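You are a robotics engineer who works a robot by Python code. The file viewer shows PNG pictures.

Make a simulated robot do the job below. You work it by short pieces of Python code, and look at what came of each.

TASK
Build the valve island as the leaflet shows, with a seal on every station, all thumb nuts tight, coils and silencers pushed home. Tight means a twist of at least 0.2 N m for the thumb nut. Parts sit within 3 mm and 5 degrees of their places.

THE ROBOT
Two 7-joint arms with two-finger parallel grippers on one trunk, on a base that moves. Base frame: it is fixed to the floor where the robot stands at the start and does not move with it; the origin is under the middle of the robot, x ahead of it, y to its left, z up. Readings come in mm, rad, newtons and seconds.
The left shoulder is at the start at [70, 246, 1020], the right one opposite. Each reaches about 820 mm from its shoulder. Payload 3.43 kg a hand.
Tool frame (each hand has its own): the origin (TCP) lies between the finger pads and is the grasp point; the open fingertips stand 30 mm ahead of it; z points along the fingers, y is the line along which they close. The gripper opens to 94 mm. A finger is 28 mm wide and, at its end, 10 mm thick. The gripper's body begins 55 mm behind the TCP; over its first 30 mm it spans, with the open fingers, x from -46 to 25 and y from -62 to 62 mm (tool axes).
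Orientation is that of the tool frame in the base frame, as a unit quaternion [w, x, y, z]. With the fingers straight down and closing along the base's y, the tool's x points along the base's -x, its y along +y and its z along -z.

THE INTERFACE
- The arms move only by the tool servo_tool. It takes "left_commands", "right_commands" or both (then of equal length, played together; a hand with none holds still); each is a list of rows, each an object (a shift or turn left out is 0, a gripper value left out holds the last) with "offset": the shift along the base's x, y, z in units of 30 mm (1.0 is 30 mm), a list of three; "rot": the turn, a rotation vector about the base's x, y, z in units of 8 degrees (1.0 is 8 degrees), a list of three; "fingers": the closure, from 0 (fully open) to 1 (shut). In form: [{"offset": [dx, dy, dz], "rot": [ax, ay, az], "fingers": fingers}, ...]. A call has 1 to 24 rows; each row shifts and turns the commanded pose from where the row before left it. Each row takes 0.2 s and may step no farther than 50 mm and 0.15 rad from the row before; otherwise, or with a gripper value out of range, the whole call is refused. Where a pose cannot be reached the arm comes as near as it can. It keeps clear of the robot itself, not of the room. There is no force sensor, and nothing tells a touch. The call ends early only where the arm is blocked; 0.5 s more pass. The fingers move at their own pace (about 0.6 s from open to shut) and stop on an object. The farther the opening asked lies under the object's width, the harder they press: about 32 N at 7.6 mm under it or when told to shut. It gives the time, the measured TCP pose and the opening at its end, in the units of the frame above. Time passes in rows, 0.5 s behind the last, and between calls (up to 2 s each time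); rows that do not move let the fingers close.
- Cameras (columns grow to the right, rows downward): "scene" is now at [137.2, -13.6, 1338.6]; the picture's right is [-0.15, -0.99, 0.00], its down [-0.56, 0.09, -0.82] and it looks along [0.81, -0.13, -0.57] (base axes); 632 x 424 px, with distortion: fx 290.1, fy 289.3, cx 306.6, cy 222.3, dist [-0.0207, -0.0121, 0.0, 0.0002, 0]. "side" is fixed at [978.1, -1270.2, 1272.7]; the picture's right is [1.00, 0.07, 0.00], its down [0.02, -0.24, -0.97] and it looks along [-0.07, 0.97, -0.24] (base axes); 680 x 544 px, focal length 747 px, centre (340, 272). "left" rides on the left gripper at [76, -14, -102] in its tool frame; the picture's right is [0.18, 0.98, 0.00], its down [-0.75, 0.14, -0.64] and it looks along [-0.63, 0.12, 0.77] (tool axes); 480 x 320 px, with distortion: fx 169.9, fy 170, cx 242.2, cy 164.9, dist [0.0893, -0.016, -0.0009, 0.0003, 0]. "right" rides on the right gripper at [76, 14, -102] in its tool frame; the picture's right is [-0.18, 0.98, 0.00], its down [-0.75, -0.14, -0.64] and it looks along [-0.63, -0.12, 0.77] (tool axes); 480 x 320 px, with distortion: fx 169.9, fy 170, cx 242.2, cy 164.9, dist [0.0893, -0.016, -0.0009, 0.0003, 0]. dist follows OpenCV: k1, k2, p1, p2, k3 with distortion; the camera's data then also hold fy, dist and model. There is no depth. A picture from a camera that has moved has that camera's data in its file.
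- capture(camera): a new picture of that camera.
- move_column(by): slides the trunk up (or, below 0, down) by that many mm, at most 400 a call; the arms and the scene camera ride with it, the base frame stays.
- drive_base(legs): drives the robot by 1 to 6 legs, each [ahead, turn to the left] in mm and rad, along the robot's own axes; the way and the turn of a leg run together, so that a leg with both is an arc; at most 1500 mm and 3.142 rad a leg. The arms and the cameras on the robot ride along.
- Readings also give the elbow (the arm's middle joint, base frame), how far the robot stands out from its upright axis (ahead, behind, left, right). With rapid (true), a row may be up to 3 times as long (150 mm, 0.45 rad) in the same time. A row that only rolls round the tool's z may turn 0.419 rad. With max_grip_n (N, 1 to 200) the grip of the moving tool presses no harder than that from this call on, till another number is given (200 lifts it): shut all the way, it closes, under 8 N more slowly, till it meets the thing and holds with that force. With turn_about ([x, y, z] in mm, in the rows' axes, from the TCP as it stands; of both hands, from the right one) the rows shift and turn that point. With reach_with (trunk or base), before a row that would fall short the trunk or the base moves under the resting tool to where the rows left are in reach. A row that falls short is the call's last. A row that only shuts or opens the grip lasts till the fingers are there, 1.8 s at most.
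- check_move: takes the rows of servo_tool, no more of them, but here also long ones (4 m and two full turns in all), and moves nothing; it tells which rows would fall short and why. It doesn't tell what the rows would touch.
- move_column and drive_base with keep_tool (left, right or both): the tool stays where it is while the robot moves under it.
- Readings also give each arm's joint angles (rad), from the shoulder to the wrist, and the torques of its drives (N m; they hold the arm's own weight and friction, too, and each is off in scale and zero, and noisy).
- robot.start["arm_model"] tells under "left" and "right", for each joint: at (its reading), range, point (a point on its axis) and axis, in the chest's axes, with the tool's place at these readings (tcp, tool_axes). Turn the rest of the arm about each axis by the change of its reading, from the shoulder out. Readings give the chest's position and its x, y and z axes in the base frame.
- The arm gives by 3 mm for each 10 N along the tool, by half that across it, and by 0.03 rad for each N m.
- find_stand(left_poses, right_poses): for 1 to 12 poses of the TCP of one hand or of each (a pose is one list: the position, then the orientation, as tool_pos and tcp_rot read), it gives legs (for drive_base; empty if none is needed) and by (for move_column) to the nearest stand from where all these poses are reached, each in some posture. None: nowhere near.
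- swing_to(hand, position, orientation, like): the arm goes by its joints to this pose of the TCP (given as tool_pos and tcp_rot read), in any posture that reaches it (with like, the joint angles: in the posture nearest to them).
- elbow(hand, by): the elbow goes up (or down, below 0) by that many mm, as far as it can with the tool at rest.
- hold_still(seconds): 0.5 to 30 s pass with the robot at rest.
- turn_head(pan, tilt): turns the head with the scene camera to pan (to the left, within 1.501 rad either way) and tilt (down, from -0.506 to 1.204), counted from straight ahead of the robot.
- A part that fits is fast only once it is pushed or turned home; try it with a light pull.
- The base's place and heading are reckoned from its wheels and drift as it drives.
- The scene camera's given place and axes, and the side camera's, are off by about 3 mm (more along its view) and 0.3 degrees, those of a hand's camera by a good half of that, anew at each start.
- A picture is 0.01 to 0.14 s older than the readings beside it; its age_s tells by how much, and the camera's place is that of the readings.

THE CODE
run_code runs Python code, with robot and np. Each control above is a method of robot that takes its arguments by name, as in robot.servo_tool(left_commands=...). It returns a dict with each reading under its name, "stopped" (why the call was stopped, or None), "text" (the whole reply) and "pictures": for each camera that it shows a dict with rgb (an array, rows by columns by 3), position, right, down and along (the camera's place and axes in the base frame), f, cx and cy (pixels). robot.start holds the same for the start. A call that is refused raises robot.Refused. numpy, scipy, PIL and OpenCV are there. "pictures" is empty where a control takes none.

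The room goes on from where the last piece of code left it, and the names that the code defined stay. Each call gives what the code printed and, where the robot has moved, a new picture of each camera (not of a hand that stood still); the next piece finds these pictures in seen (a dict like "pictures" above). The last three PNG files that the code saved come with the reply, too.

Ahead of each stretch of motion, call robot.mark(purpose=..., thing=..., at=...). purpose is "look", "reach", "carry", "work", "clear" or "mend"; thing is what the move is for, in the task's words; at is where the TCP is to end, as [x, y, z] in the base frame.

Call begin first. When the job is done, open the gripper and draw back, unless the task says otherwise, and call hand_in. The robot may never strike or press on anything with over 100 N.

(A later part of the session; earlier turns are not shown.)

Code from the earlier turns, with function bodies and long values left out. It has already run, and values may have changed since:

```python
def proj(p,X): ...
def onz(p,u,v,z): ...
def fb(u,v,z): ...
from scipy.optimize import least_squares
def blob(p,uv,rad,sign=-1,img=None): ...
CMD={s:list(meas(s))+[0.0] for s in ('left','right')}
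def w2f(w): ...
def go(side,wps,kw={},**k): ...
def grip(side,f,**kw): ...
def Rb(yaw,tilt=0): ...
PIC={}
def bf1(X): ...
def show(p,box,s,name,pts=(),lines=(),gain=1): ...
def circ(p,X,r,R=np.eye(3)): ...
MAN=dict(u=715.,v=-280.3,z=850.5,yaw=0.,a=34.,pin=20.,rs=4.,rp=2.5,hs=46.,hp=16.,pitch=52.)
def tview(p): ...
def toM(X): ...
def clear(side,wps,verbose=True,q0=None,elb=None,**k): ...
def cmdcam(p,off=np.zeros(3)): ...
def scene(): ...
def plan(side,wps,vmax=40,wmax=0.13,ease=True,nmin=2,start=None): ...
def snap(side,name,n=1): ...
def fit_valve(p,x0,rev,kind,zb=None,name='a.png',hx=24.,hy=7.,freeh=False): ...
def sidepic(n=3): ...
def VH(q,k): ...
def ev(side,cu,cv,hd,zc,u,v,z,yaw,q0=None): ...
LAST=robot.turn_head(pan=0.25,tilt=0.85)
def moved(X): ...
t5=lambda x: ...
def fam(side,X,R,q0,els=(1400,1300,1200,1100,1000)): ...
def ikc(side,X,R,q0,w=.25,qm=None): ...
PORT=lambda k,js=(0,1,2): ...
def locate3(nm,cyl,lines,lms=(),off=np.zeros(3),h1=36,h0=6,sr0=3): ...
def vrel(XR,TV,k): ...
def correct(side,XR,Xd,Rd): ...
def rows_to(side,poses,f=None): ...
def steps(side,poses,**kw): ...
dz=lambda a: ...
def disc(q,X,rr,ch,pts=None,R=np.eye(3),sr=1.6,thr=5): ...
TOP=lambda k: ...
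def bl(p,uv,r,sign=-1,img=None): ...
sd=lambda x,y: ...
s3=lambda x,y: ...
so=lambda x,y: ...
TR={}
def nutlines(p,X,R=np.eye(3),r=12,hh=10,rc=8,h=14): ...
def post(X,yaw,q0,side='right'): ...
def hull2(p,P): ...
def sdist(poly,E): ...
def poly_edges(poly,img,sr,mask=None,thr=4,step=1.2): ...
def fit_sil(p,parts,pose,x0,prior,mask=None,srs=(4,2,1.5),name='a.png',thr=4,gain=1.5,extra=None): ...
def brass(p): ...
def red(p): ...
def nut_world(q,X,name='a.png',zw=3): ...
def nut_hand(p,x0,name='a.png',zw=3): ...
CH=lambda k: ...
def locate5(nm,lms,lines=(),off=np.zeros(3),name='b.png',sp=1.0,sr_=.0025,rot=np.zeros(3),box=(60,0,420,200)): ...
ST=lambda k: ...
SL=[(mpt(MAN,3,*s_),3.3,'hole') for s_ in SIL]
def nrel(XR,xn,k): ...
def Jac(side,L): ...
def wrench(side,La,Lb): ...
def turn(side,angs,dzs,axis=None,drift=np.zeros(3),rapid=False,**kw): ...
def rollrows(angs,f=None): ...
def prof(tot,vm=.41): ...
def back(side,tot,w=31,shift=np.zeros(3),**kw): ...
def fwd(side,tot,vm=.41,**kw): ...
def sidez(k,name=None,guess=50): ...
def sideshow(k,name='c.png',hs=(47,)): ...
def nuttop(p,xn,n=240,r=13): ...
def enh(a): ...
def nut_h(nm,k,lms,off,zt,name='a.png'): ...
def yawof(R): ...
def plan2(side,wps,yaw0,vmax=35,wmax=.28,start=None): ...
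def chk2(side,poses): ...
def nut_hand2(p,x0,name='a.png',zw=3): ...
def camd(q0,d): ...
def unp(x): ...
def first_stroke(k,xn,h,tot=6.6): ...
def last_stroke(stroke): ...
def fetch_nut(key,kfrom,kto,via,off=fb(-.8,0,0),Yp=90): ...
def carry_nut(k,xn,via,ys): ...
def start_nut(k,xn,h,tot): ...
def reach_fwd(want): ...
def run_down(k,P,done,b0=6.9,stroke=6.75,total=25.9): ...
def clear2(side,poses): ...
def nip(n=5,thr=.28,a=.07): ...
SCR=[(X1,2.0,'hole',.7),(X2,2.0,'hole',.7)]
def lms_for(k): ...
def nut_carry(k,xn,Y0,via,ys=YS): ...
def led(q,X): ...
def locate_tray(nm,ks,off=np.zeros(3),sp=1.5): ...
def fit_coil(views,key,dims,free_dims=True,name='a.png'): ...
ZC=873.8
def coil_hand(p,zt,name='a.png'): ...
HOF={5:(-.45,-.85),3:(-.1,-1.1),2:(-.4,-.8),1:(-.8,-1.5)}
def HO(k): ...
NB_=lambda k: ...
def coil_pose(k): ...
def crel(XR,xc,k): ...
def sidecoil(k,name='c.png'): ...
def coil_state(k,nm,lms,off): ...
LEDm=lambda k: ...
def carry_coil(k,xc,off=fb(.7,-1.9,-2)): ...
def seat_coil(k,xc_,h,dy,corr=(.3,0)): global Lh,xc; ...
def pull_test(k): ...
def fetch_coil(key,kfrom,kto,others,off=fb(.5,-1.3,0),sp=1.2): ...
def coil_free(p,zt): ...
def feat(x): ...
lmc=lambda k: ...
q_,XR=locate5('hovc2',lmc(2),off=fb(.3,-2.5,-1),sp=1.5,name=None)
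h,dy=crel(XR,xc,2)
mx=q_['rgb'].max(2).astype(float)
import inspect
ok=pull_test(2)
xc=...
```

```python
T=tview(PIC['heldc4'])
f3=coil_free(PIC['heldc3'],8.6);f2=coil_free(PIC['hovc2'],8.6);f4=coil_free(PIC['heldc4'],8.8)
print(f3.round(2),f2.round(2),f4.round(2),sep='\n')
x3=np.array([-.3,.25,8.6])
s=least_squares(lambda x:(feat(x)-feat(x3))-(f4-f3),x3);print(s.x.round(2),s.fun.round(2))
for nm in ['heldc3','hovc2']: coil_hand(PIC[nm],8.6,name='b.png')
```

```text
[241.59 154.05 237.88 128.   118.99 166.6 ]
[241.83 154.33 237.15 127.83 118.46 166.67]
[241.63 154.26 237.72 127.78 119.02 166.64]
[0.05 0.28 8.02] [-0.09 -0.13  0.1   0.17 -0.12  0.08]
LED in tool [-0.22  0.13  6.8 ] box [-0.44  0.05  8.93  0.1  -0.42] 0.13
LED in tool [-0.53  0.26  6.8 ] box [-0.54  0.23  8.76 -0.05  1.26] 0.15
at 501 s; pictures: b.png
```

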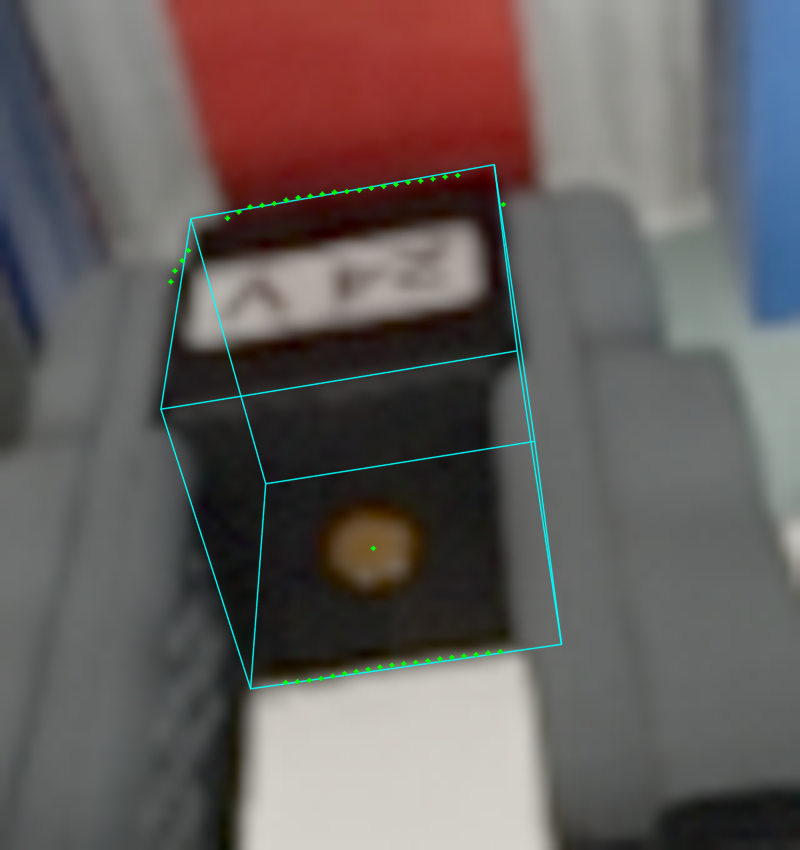

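```python
HOF[1]=(-.15,-1.75)
xc=np.array([-.45,.2,8.6])
xc,h,dy,q_=carry_coil(1,xc,off=fb(.3,-2.5,-1))
```

```text
22 every row is in reach
clearance over the coils 13.5
right t 506.0 uvz [ 761.1 -189.   935.3] err [ 0.6 -0.4 -2.1] rot err [-0.2  -0.16 -0.01] w 27.0 q [ 1.9  -0.3   1.27  1.32 -0.7  -1.54  1.69] elb [ 619. -482. 1208.] stop None
LED in tool [-0.55  0.13  6.8 ] box [-0.58  0.12  8.81 -0.18  1.56] 0.12
hovc1 true-cmd [ 0.1 -1.8 -2.1] rot [ 0.01  0.01 -0.18] res px [[-0.1, 0.2], [0.0, -0.2], [0.2, -0.1], [-0.1, 0.0]]
coil bottom rel. holes [-0.11  0.6  14.9 ] yaw -0.18 tilt [-0.01  0.01]
at 506 s; pictures: scene, right, side, a.png, b.png
```

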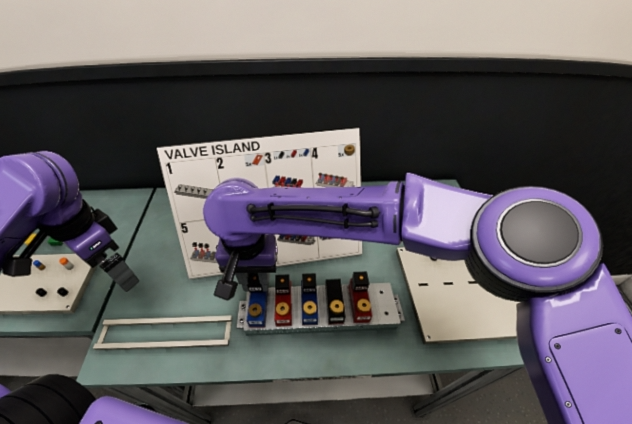

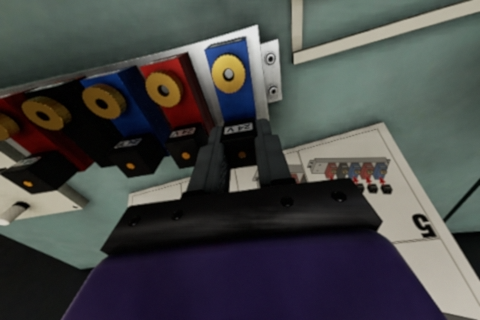

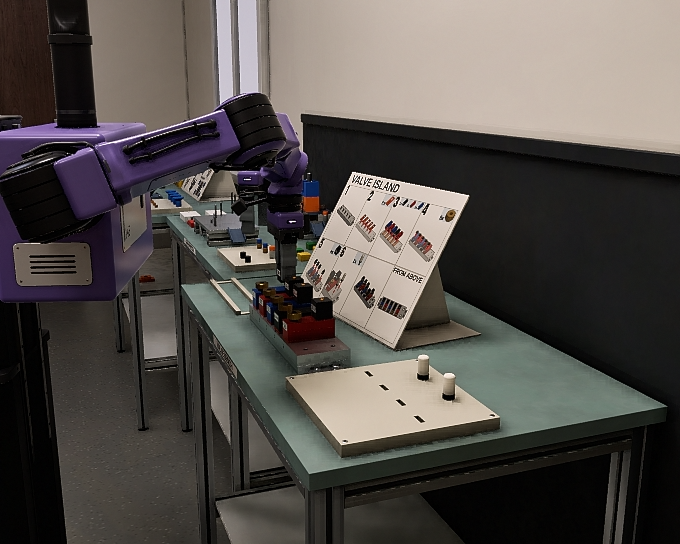

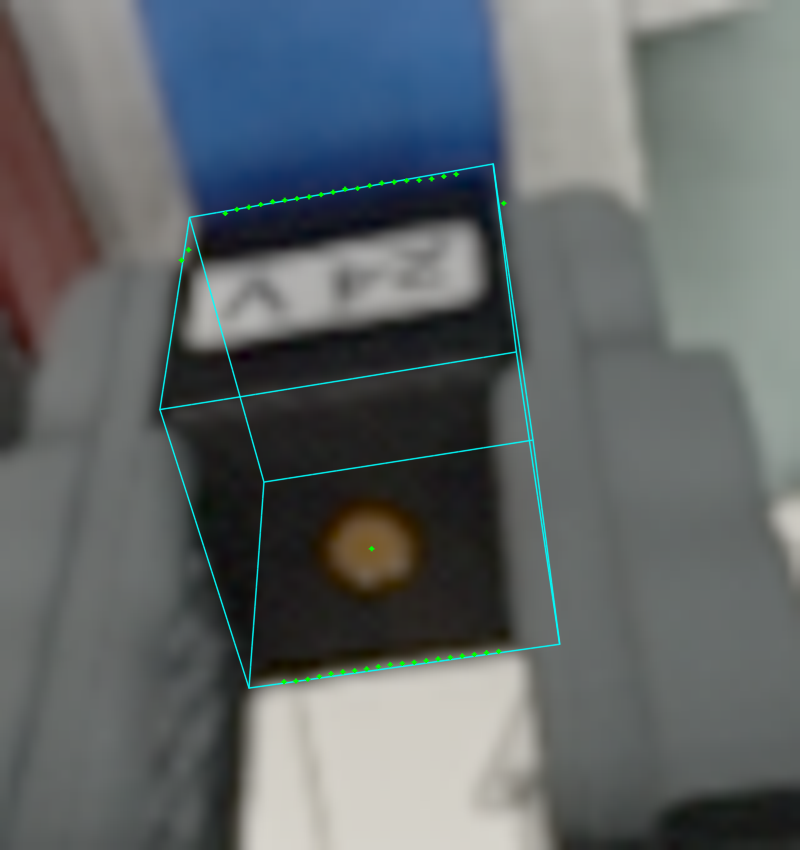

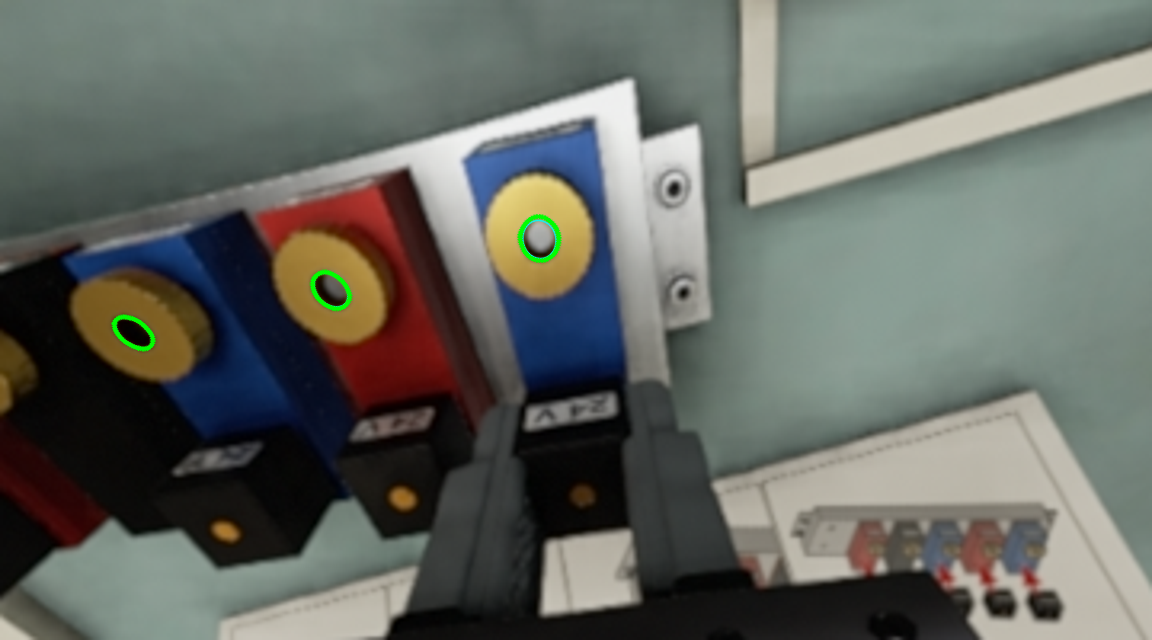

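```python
hh=seat_coil(1,xc,h,dy,corr=(.2,0));print(hh)
```

```text
right t 507.1 uvz [ 761.4 -189.1  929.7] err [0.6 0.  1. ] rot err [-0.11 -0.02 -0.19] w 27.0 q [ 1.89 -0.3   1.26  1.31 -0.7  -1.52  1.68] elb [ 623. -482. 1206.] stop None
LED in tool [-0.5   0.12  6.8 ] box [-0.53  0.1   8.79 -0.13  1.33] 0.09
inc1 true-cmd [ 0.4 -2.   0.6] rot [-0.05 -0.01 -0.41] res px [[-0.0, 0.2], [0.1, -0.1], [0.0, -0.1], [-0.1, -0.0]]
coil bottom rel. holes [ 0.47 -0.26  8.86] yaw -0.23 tilt [ 0.01 -0.05]
[ 2.6  -0.9  -4.4   0.05]
right t 508.3 uvz [ 760.8 -189.8  921.6] err [ 0.  -0.6  9.5] rot err [ 0.07 -0.34 -0.33] w 27.0 q [ 1.88 -0.3   1.24  1.32 -0.72 -1.49  1.68] elb [ 624. -478. 1204.] stop None
homec1 true-cmd [ 0.2 -2.1  8.4] rot [-0.02 -0.   -0.51] res px [[-0.0, 0.2], [0.1, -0.1], [0.1, -0.1], [-0.1, -0.0]]
LED height over valve 32.04 (home 31.8) miss px 0.24 LED in tool at z4.5 [1.33 0.49 4.5 ]
coil bottom rel. holes [ 0.29 -0.27  0.06] yaw -0.32 tilt [ 0.   -0.02]
[5.79, 1.95, -0.69, 0.56, -0.22, -0.37, -0.04] [ -0.   -2.5 -22.9   0. ]
[ 0.292 -0.274  0.064]
at 508 s; pictures: scene, right, side, a.png, b.png, c.png
```

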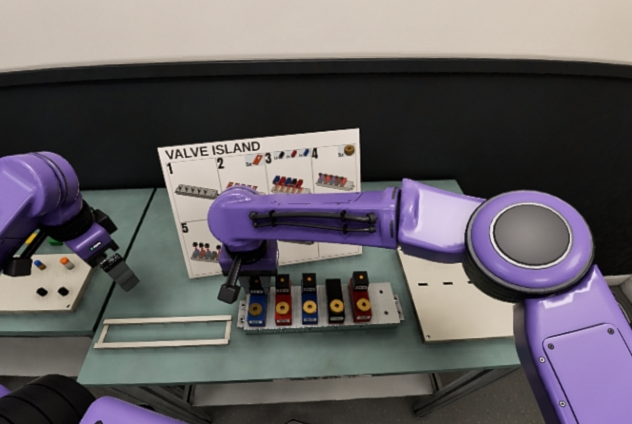

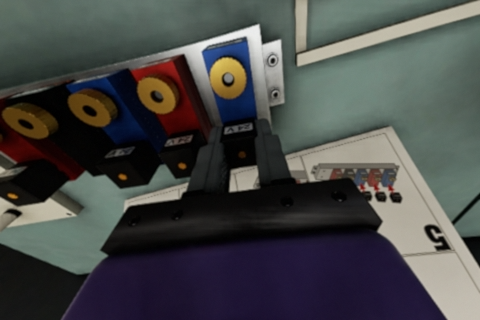

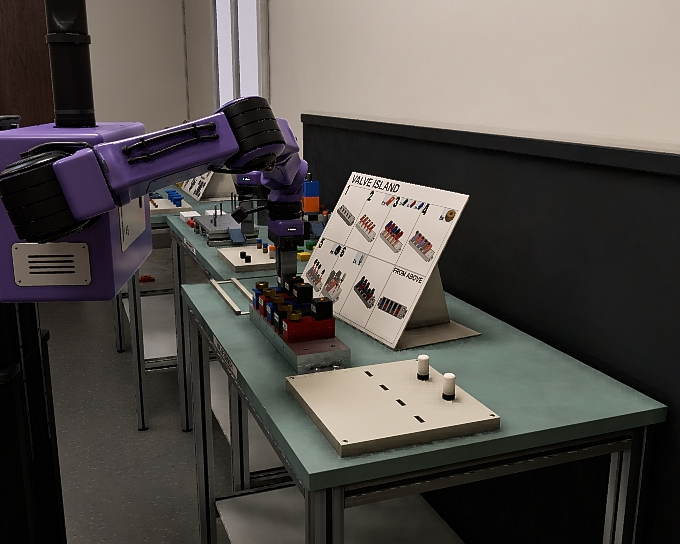

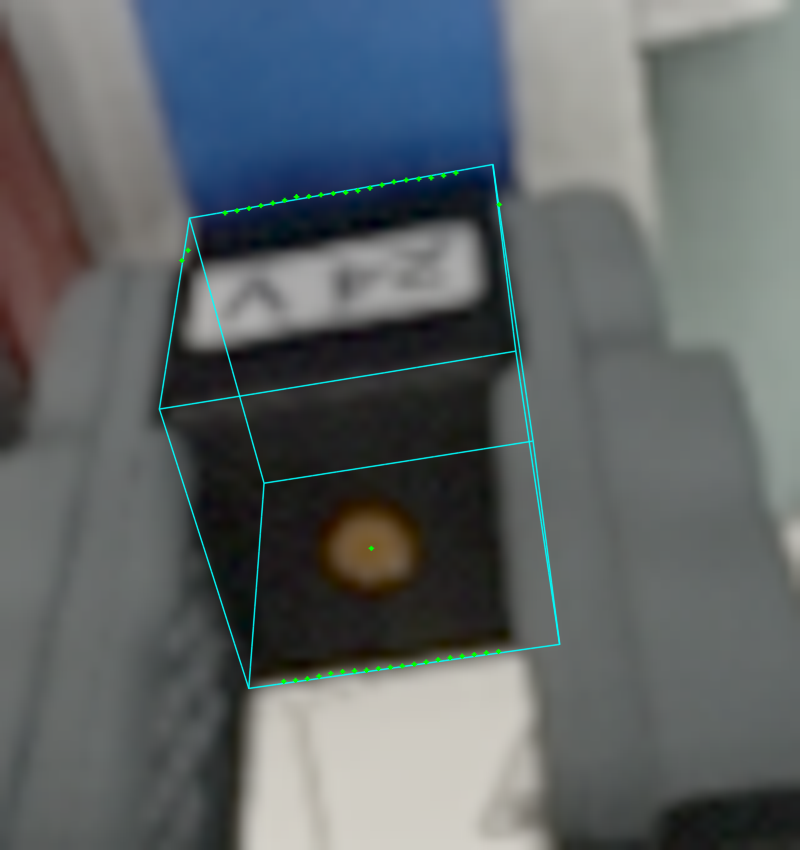

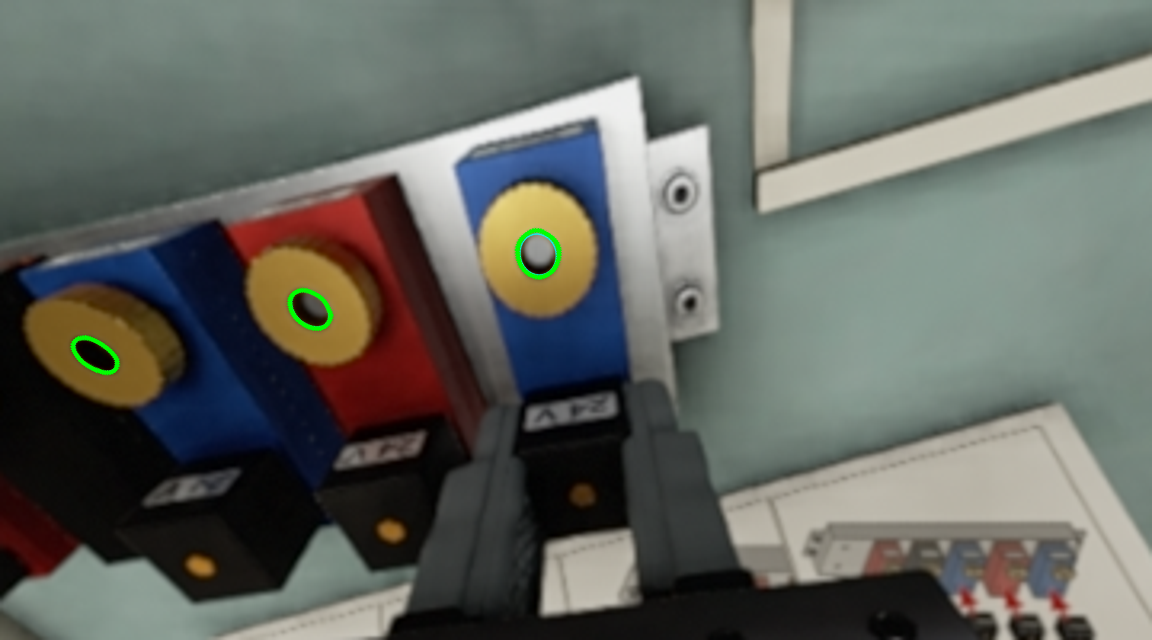

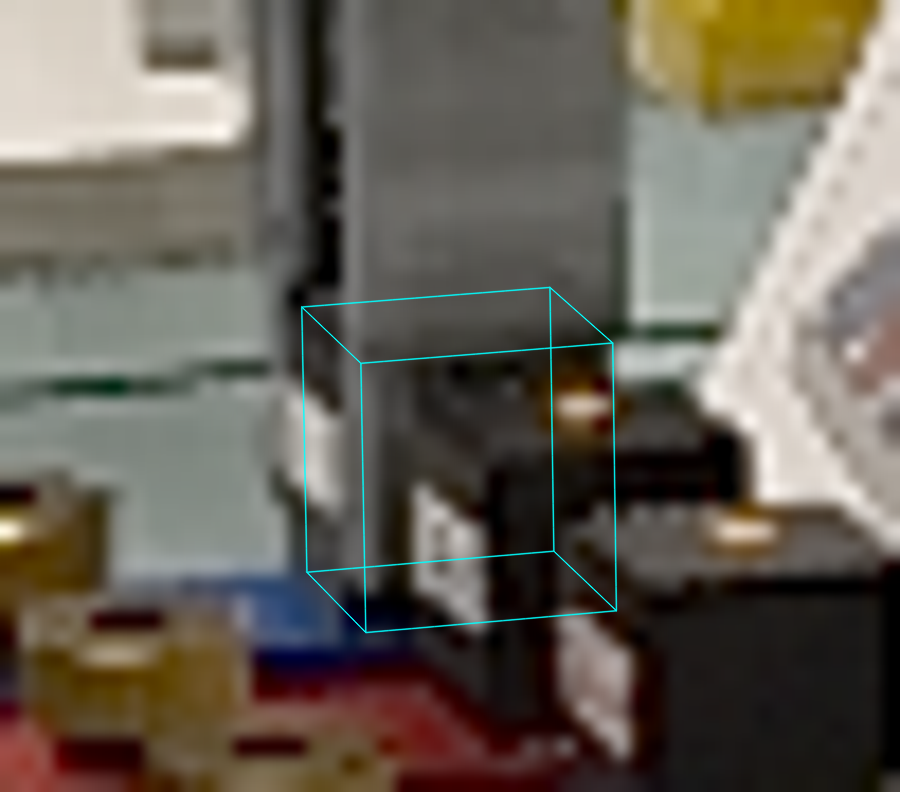

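```python
D=sidepic(12)
show(D,(405,345,470,410),14,'a.png',gain=1.2)
ims=[]
for nm in ['pickc1','pickc2','pickc3','pickc4']:
    q=cmdcam(PIC[nm],fb(.5,-1.3,-1.5))
    print(nm,bf1(PIC[nm]['cmd'][0]),proj(q,[TR['s1'],TR['s2']]).round(1).tolist())
    ims.append(np.clip(PIC[nm]['rgb'],0,255).astype(np.uint8))
from PIL import Image
Image.fromarray(np.vstack([np.hstack(ims[:2]),np.hstack(ims[2:])])).resize((1440,960),Image.BICUBIC).save('b.png')
```

```text
pickc1 [ 782.8 -552.4  873.8] [[210.7, 215.6], [138.9, 224.7]]
pickc2 [ 782.6 -609.5  873.8] [[265.1, 209.5], [190.3, 218.1]]
pickc3 [ 782.2 -667.4  873.8] [[326.0, 203.6], [244.1, 212.0]]
pickc4 [ 782.6 -725.   873.8] [[396.6, 197.1], [301.8, 205.6]]
at 508 s; pictures: a.png, b.png
```

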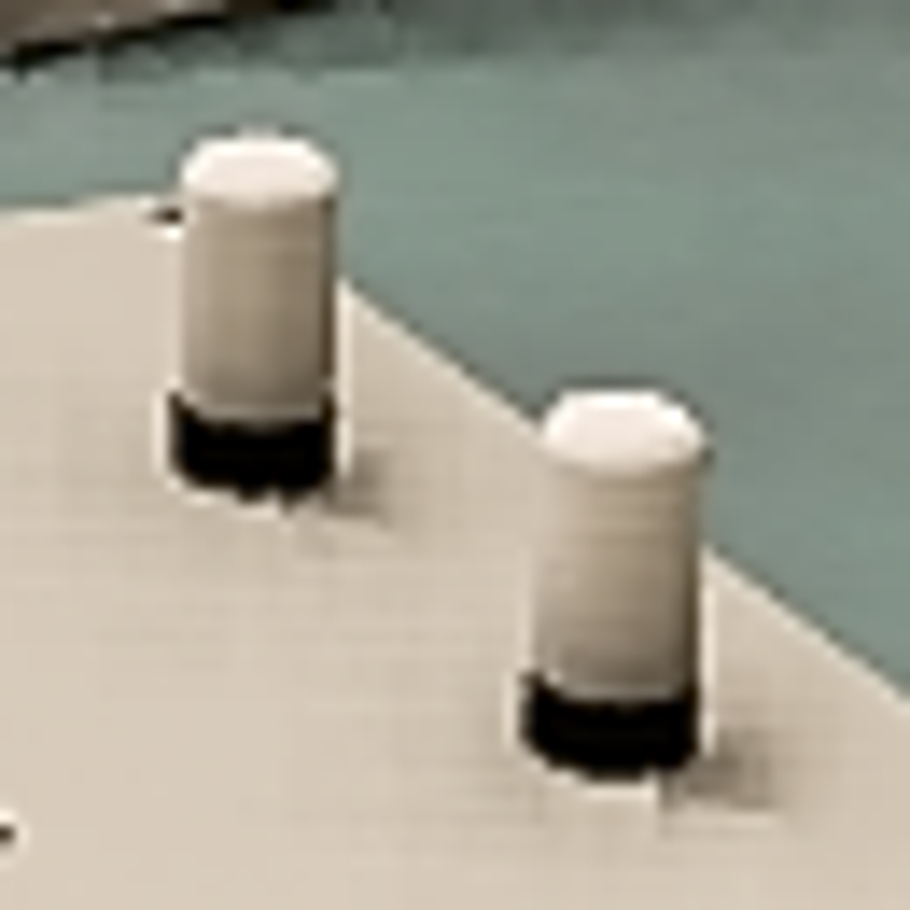

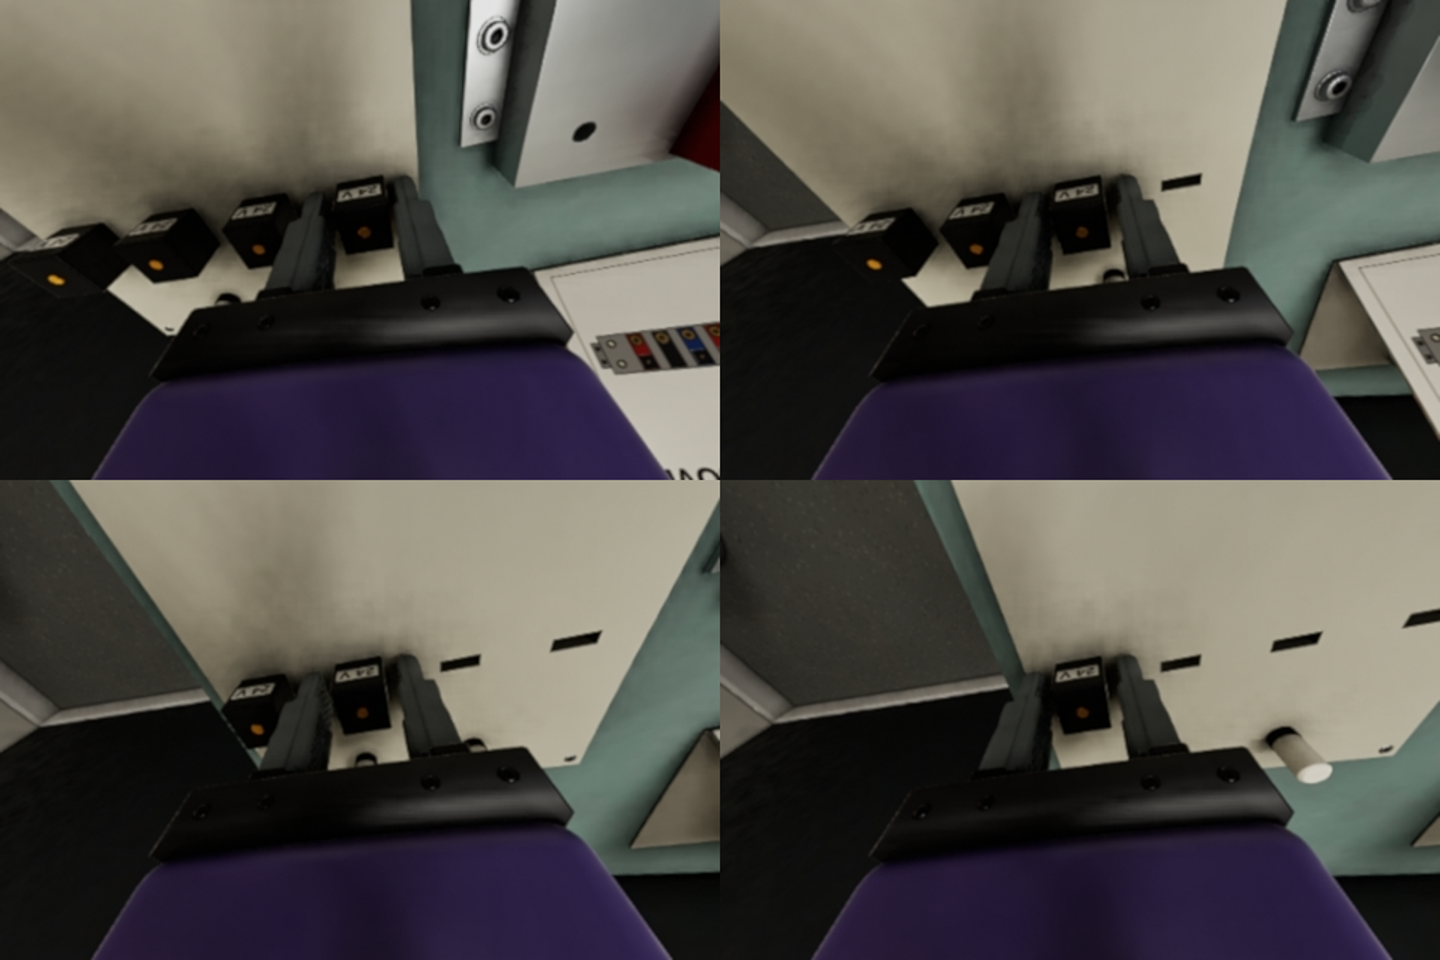

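```python
q4,_=locate_tray('pickc4',['c4'],fb(.5,-1.3,-3.2),sp=.8)
def sil_lines(p,B,r1=8.5,h1=7,r2=7.8,h2=34):
    return [circ(p,B,r1),circ(p,B+[0,0,h1],r1),circ(p,B+[0,0,h2],r2)]
B1=TR['s1']*[1,1,0]+[0,0,835.5];B2=TR['s2']*[1,1,0]+[0,0,835.5]
show(q4,(350,155,420,215),14,'a.png',lines=sil_lines(q4,B1),gain=1.3)
show(D,(405,345,470,410),14,'b.png',lines=sil_lines(D,B1)+sil_lines(D,B2),gain=1.2)
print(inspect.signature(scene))
p=PIC['hovc1'];show(p,(300,140,400,215),11,'c.png',gain=1.2)
```

```text
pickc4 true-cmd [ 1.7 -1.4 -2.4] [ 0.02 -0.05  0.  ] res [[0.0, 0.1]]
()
at 508 s; pictures: a.png, b.png, c.png
```

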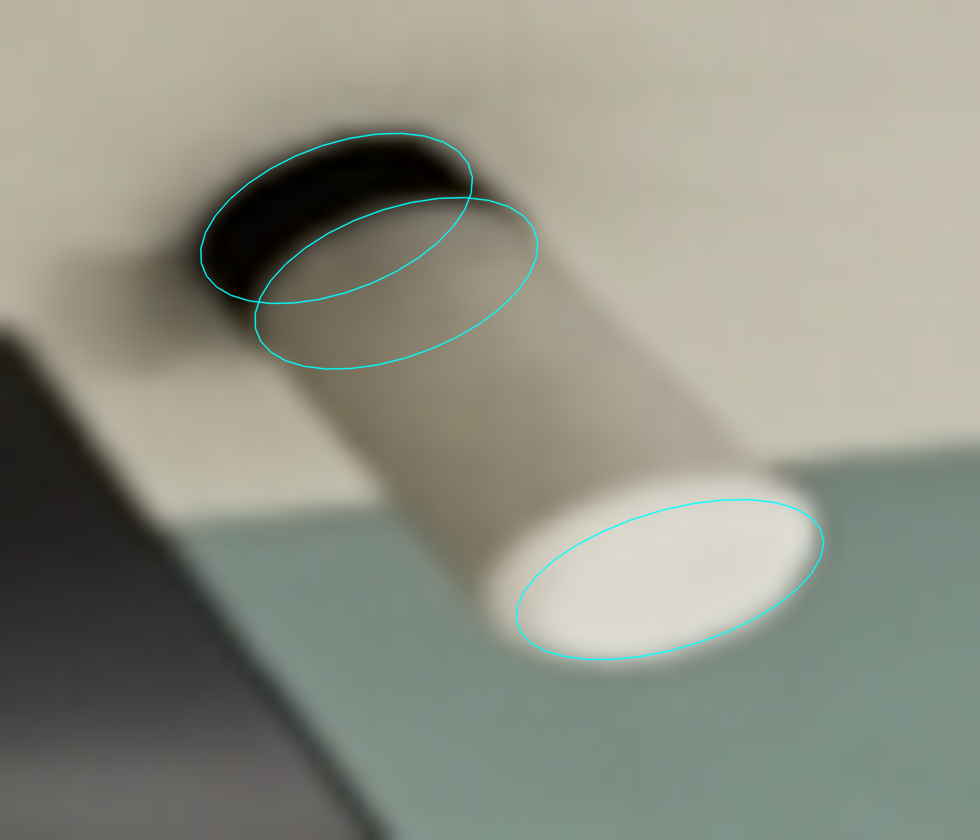

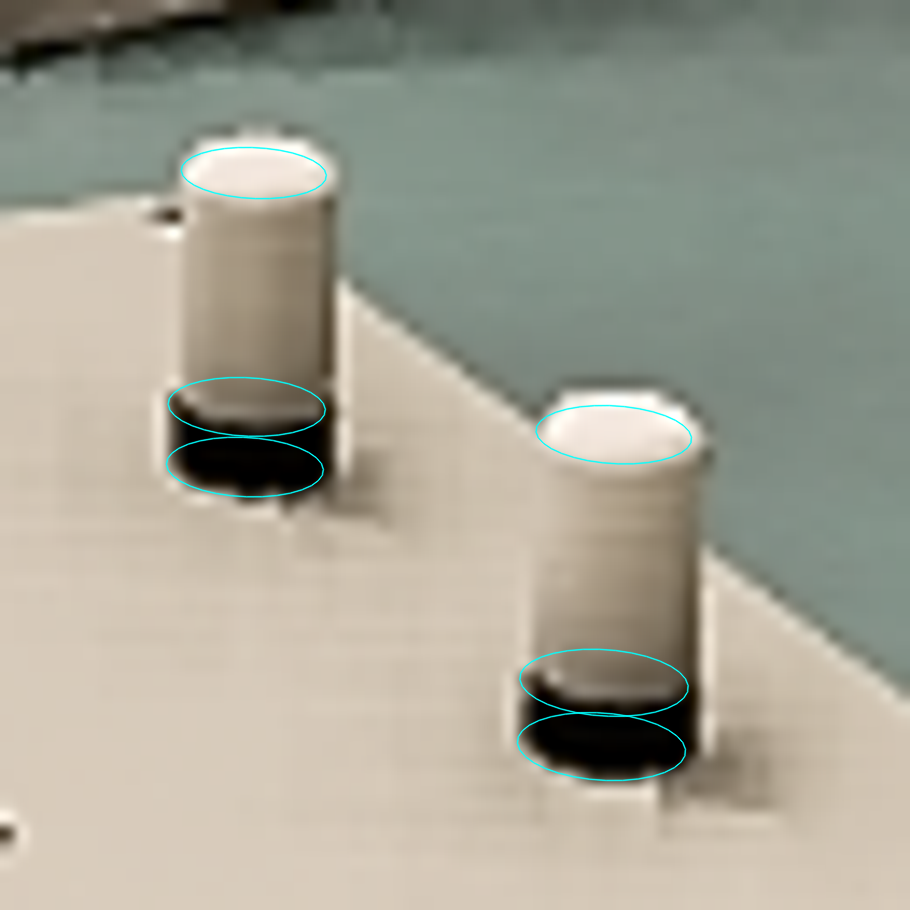

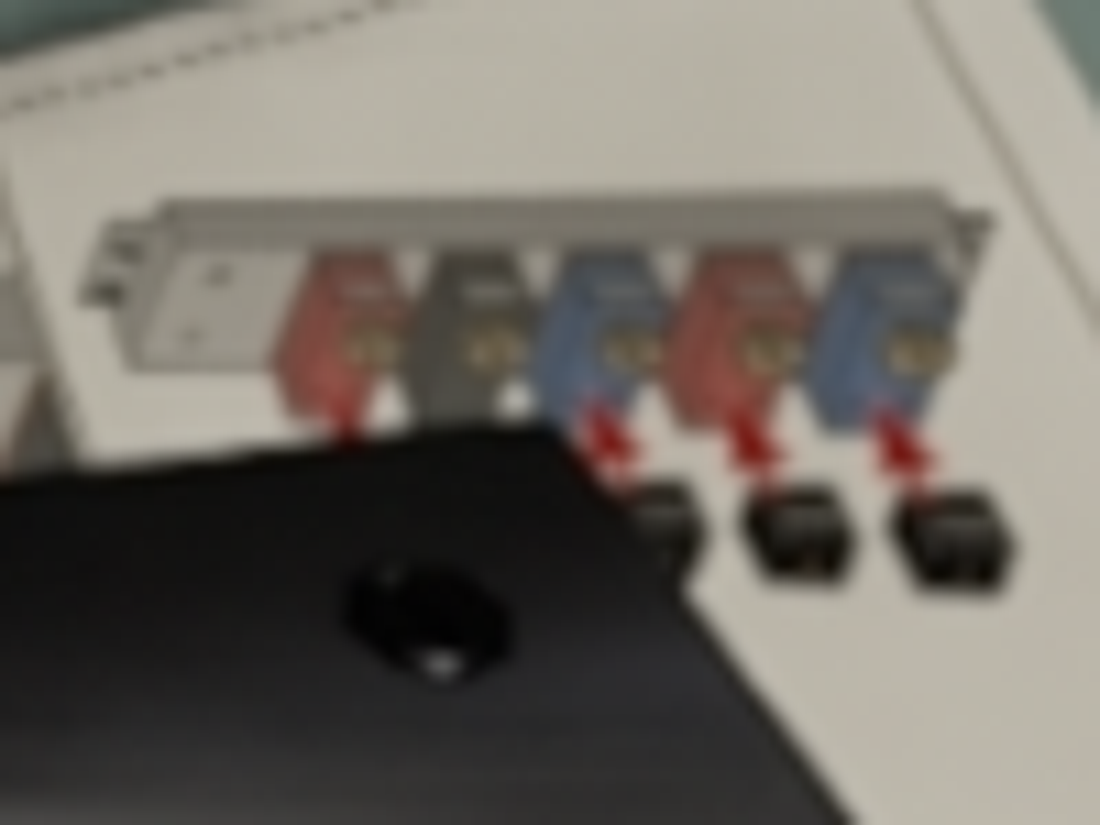

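```python
print(SL,SCR,NB_(5),ZC)
ST={'s1':fb(852.8,-599.6,869.5),'s2':fb(853.4,-679.2,869.5)}
X0=CMD['right'][0]+[0,0,12.7];G=ST['s1']+[0,0,11]-fb(.7,-1.3,-2)
wp=[(X0+[0,0,38],None,None,20),(fb(770,-450,966),Rb(0),w2f(36)),(fb(826,-575,955),None,None),(G+fb(-1,1,36),None,None,30),(G,None,None,13)]
rows,e=plan('right',wp,vmax=42,start=[X0,CMD['right'][1],w2f(39)]);print(len(rows),robot.check_move(right_commands=[dict(offset=[0,0,12.7/30])]+rows)['text'])
X=X0.copy()
for r in rows: X=X+30*np.array(r['offset']);print(bf1(X),end=' ')
```

```text
[(array([ 837.539, -102.723,  848.833]), 3.3, 'hole'), (array([880.923, -82.186, 848.833]), 3.3, 'hole')] [(array([717.56 , 172.246, 823.372]), 2.0, 'hole', 0.7), (array([747.135, 186.155, 823.372]), 2.0, 'hole', 0.7)] (array([812.964, -55.015, 896.333]), 3.8, 'hole') 873.8
20 every row is in reach
[ 760.8 -189.2  935.9] [ 760.8 -189.2  956.3] [ 760.8 -189.9  963. ] [ 761.1 -204.2  963.9] [ 761.7 -233.2  964.6] [ 762.7 -272.7  965.2] [ 764.  -318.5  965.6] [ 765.6 -366.1  965.8] [ 767.6 -411.5  966. ] [ 770.  -450.2  966. ] [ 778.3 -486.8  965.2] [ 794.3 -524.3  962.8] [ 812.8 -556.7  959.1] [ 828.6 -577.9  953.6] [ 844.9 -592.5  933.9] [ 851.3 -597.5  915.1] [ 851.7 -597.9  901.8] [ 852.  -598.2  890.6] [ 852.1 -598.3  884.5] [ 852.1 -598.3  882.5]
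at 508 s; pictures: scene, side
```

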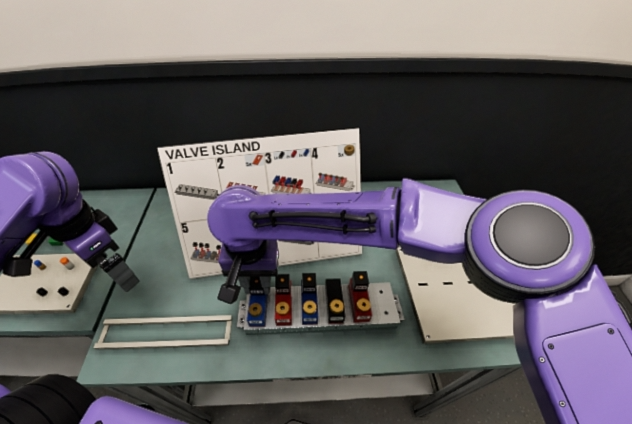

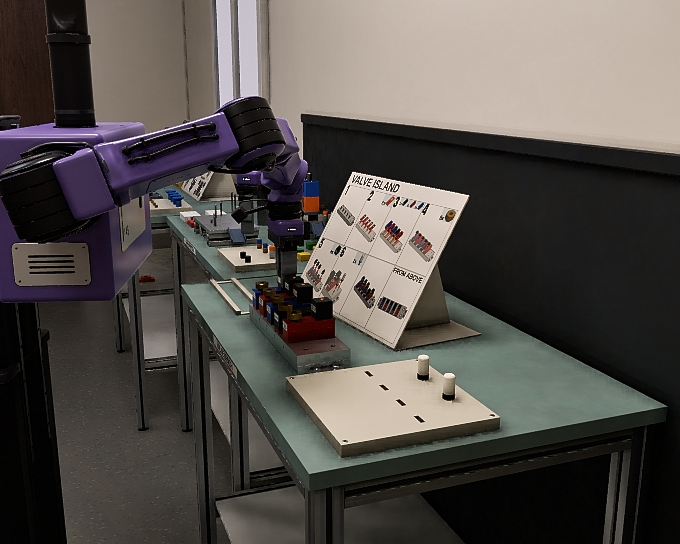

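```python
def fetch_sil(key,wps0,wopen,off,thing,n):
    X0=CMD['right'][0].copy();G=ST[key]+[0,0,11]-off
    wp=wps0(X0)+[(G+fb(-1,1,36),None,None,30),(G,None,None,13)]
    s0=[X0,CMD['right'][1],w2f(wopen)]
    rows,e=plan('right',wp,vmax=42,start=s0);t=robot.check_move(right_commands=rows)['text'];print(len(rows),t);assert 'every' in t
    robot.mark(purpose='clear',thing=thing,at=wp[0][0].tolist())
    grip('right',w2f(wopen))
    robot.mark(purpose='reach',thing='silencer %d'%n,at=G.tolist())
    go('right',wp,vmax=42)
    snap('right','pick'+key,6)
w0=lambda X0:[(X0+[0,0,38],None,None,20),(fb(770,-450,966),Rb(0),w2f(36)),(fb(826,-575,955),None,None)]
q_=clear('right',wp,vmax=42,start=[X0,CMD['right'][1],w2f(39)],elb=1200)
X=X0.copy();R=CMD['right'][1];ps=[]
for r in rows: X=X+30*np.array(r['offset']);ps.append((X,Rb(0)))
cl=clear2('right',ps)
```

```text
n 20 grip/wrist/forearm-leaflet, wall: [103. 176. 184. 270.] at [ 0  0  0 19] ik err 0.0 q [ 1.91  0.47  0.87  1.36 -0.74 -1.35  0.77] elb [ 556. -692. 1201.]
leaflet clearance 104.0
at 508 s; pictures: none, as the robot has not moved
```

```python
robot.mark(purpose='work',thing='light pull on the coil on valve 1',at=(CMD['right'][0]+[0,0,12.7]).tolist())
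ok=pull_test(1);print(ok)
if ok:
    fetch_sil('s1',w0,39,fb(.7,-1.3,-1.5),'coil on valve 1',1)
    q=cmdcam(PIC['picks1'],fb(.7,-1.3,-1.5));B1=ST['s1']-[0,0,34]
    show(q,(205,100,285,185),10,'a.png',lines=sil_lines(q,B1,9,7,8,33),gain=1.4)
    D=sidepic(8);show(D,(395,325,460,400),12,'c.png',gain=1.5)
```

```text
right t 509.3 uvz [ 761.1 -189.7  921.7] err [ 0.3 -0.5 -3.1] rot err [-0.34 -0.07 -0.08] w 27.0 q [ 1.88 -0.3   1.25  1.32 -0.73 -1.51  1.69] elb [ 623. -481. 1199.] stop None
pullc1 true-cmd [ 0.3 -2.  -3.5] rot [-0.04 -0.   -0.4 ] res px [[-0.0, 0.2], [0.1, -0.2], [0.1, -0.1], [-0.1, -0.0]]
LED height over valve 32.84 (home 31.8) miss px 0.08 LED in tool at z4.5 [1.32 0.49 4.5 ]
coil bottom rel. holes [ 0.37 -0.17  0.8 ] yaw -0.22 tilt [ 0.   -0.04]
[14.32, 5.62, 7.78, -4.06, -0.62, -0.52, -0.06] [ 1.8  -2.6   4.7   0.03]
True
20 every row is in reach
right t 510.0 uvz [ 761.  -188.5  923.5] err [ 0.2  0.6 -1.3] rot err [-0.34 -0.07 -0.08] w 39.4 q [ 1.88 -0.3   1.25  1.31 -0.72 -1.52  1.69] elb [ 623. -481. 1199.] stop None
right t 514.4 uvz [ 850.9 -598.6  881.5] err [-1.2 -0.3 -0.5] rot err [-0.29 -0.3  -0.22] w 37.2 q [ 1.72  0.56  1.17  1.37 -0.93 -1.54  0.91] elb [ 550. -716. 1158.] stop None
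at 514 s; pictures: scene, right, side, b.png, a.png, c.png
```

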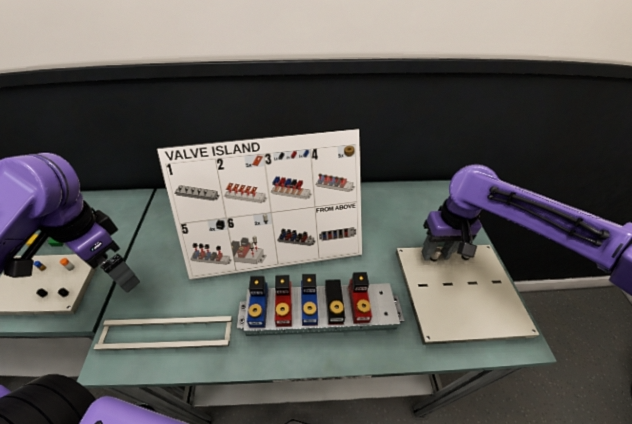

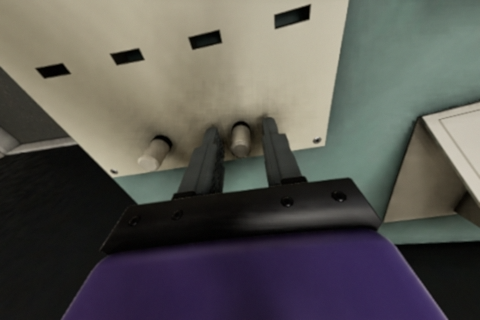

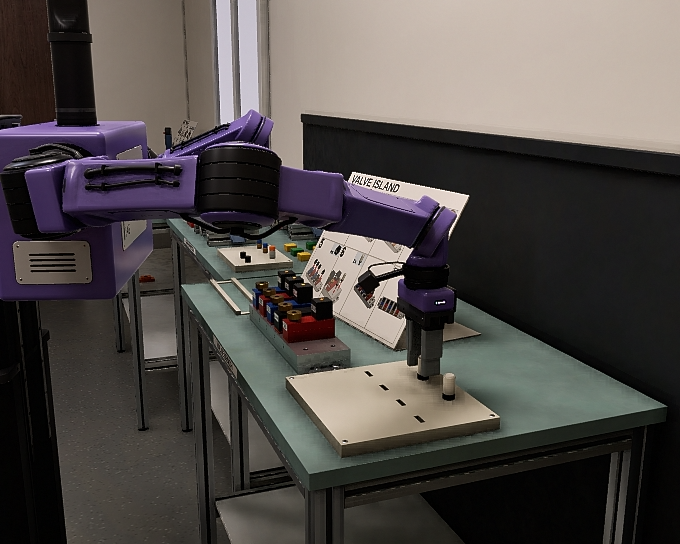

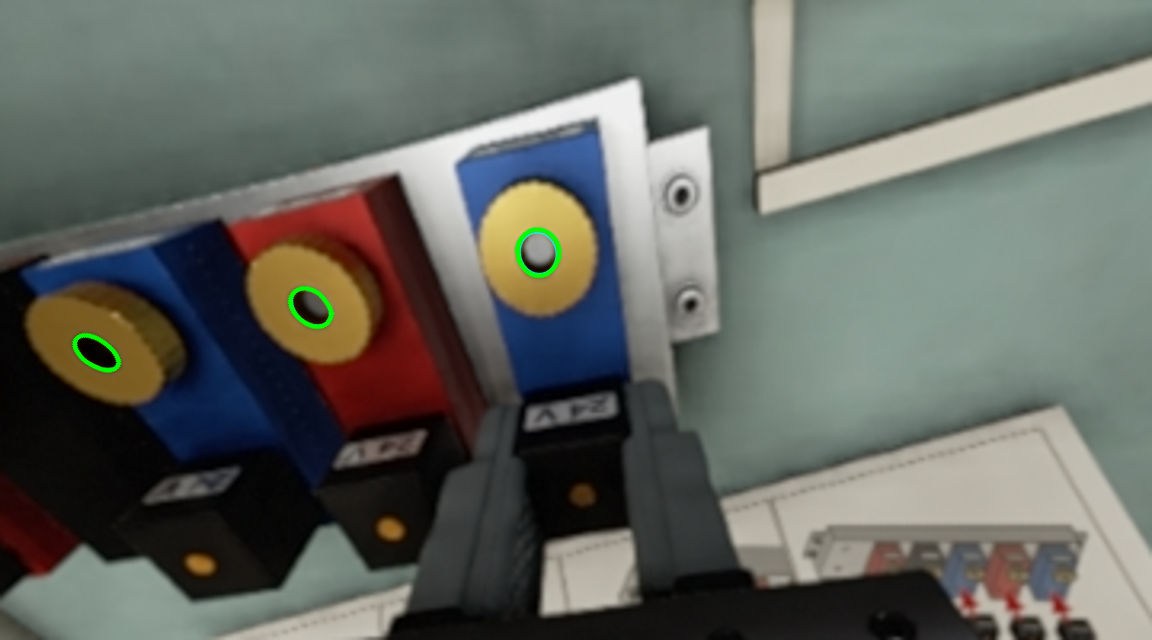

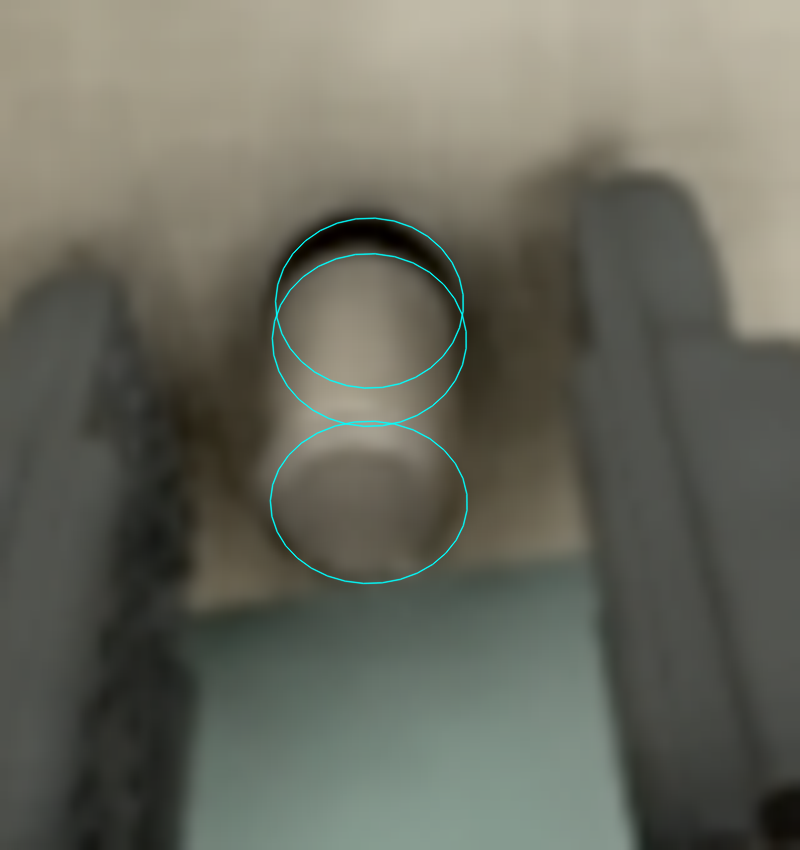

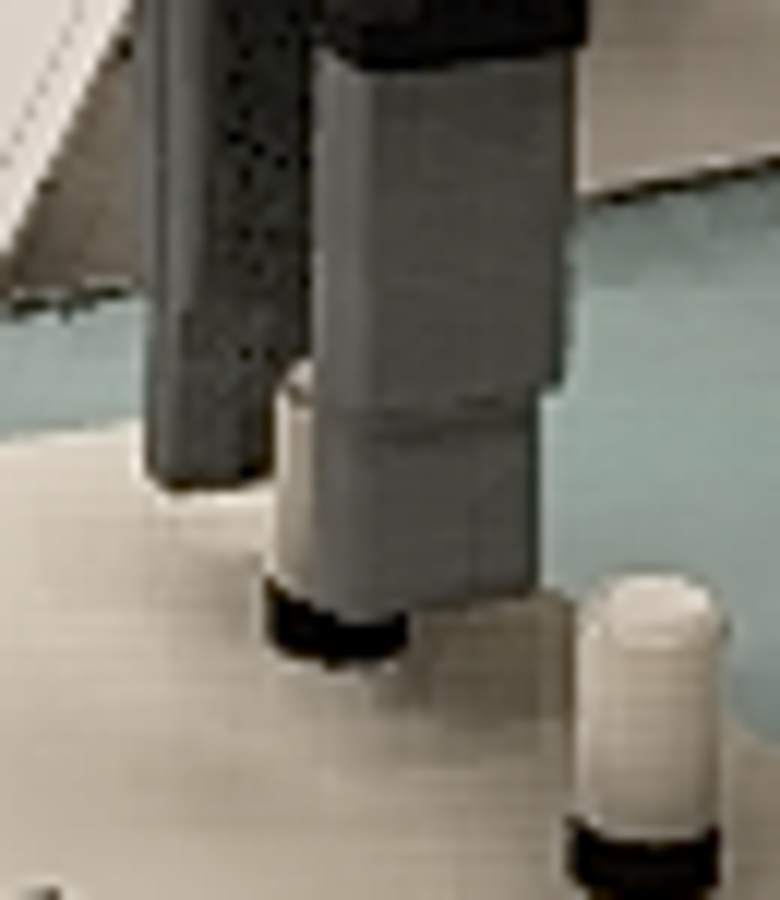

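```python
grip('right',1.0);snap('right','helds1',8)
q=cmdcam(PIC['helds1'],fb(.7,-1.3,-1.5))
show(q,(205,100,285,185),10,'a.png',gain=1.6)
SLOT=[TR['c%d'%i]*[1,1,0]+[0,0,835.5] for i in (1,2,3,4)]
def rect(X,a,b): return np.array([X+fb(i*a/2,j*b/2,0) for i,j in ((-1,-1),(-1,1),(1,1),(1,-1),(-1,-1))])
show(q,(20,0,340,190),4,'b.png',lines=[proj(q,rect(X,7,22)) for X in SLOT]+sil_lines(q,ST['s2']-[0,0,34],9,7,8,33),gain=1.3)
```

```text
right t 515.0 uvz [ 852.3 -599.8  882.2] err [ 0.2 -1.5  0.2] rot err [-0.42 -0.21 -0.22] w 15.5 q [ 1.72  0.57  1.17  1.38 -0.94 -1.53  0.92] elb [ 549. -712. 1160.] stop None
at 515 s; pictures: scene, right, side, a.png, b.png
```

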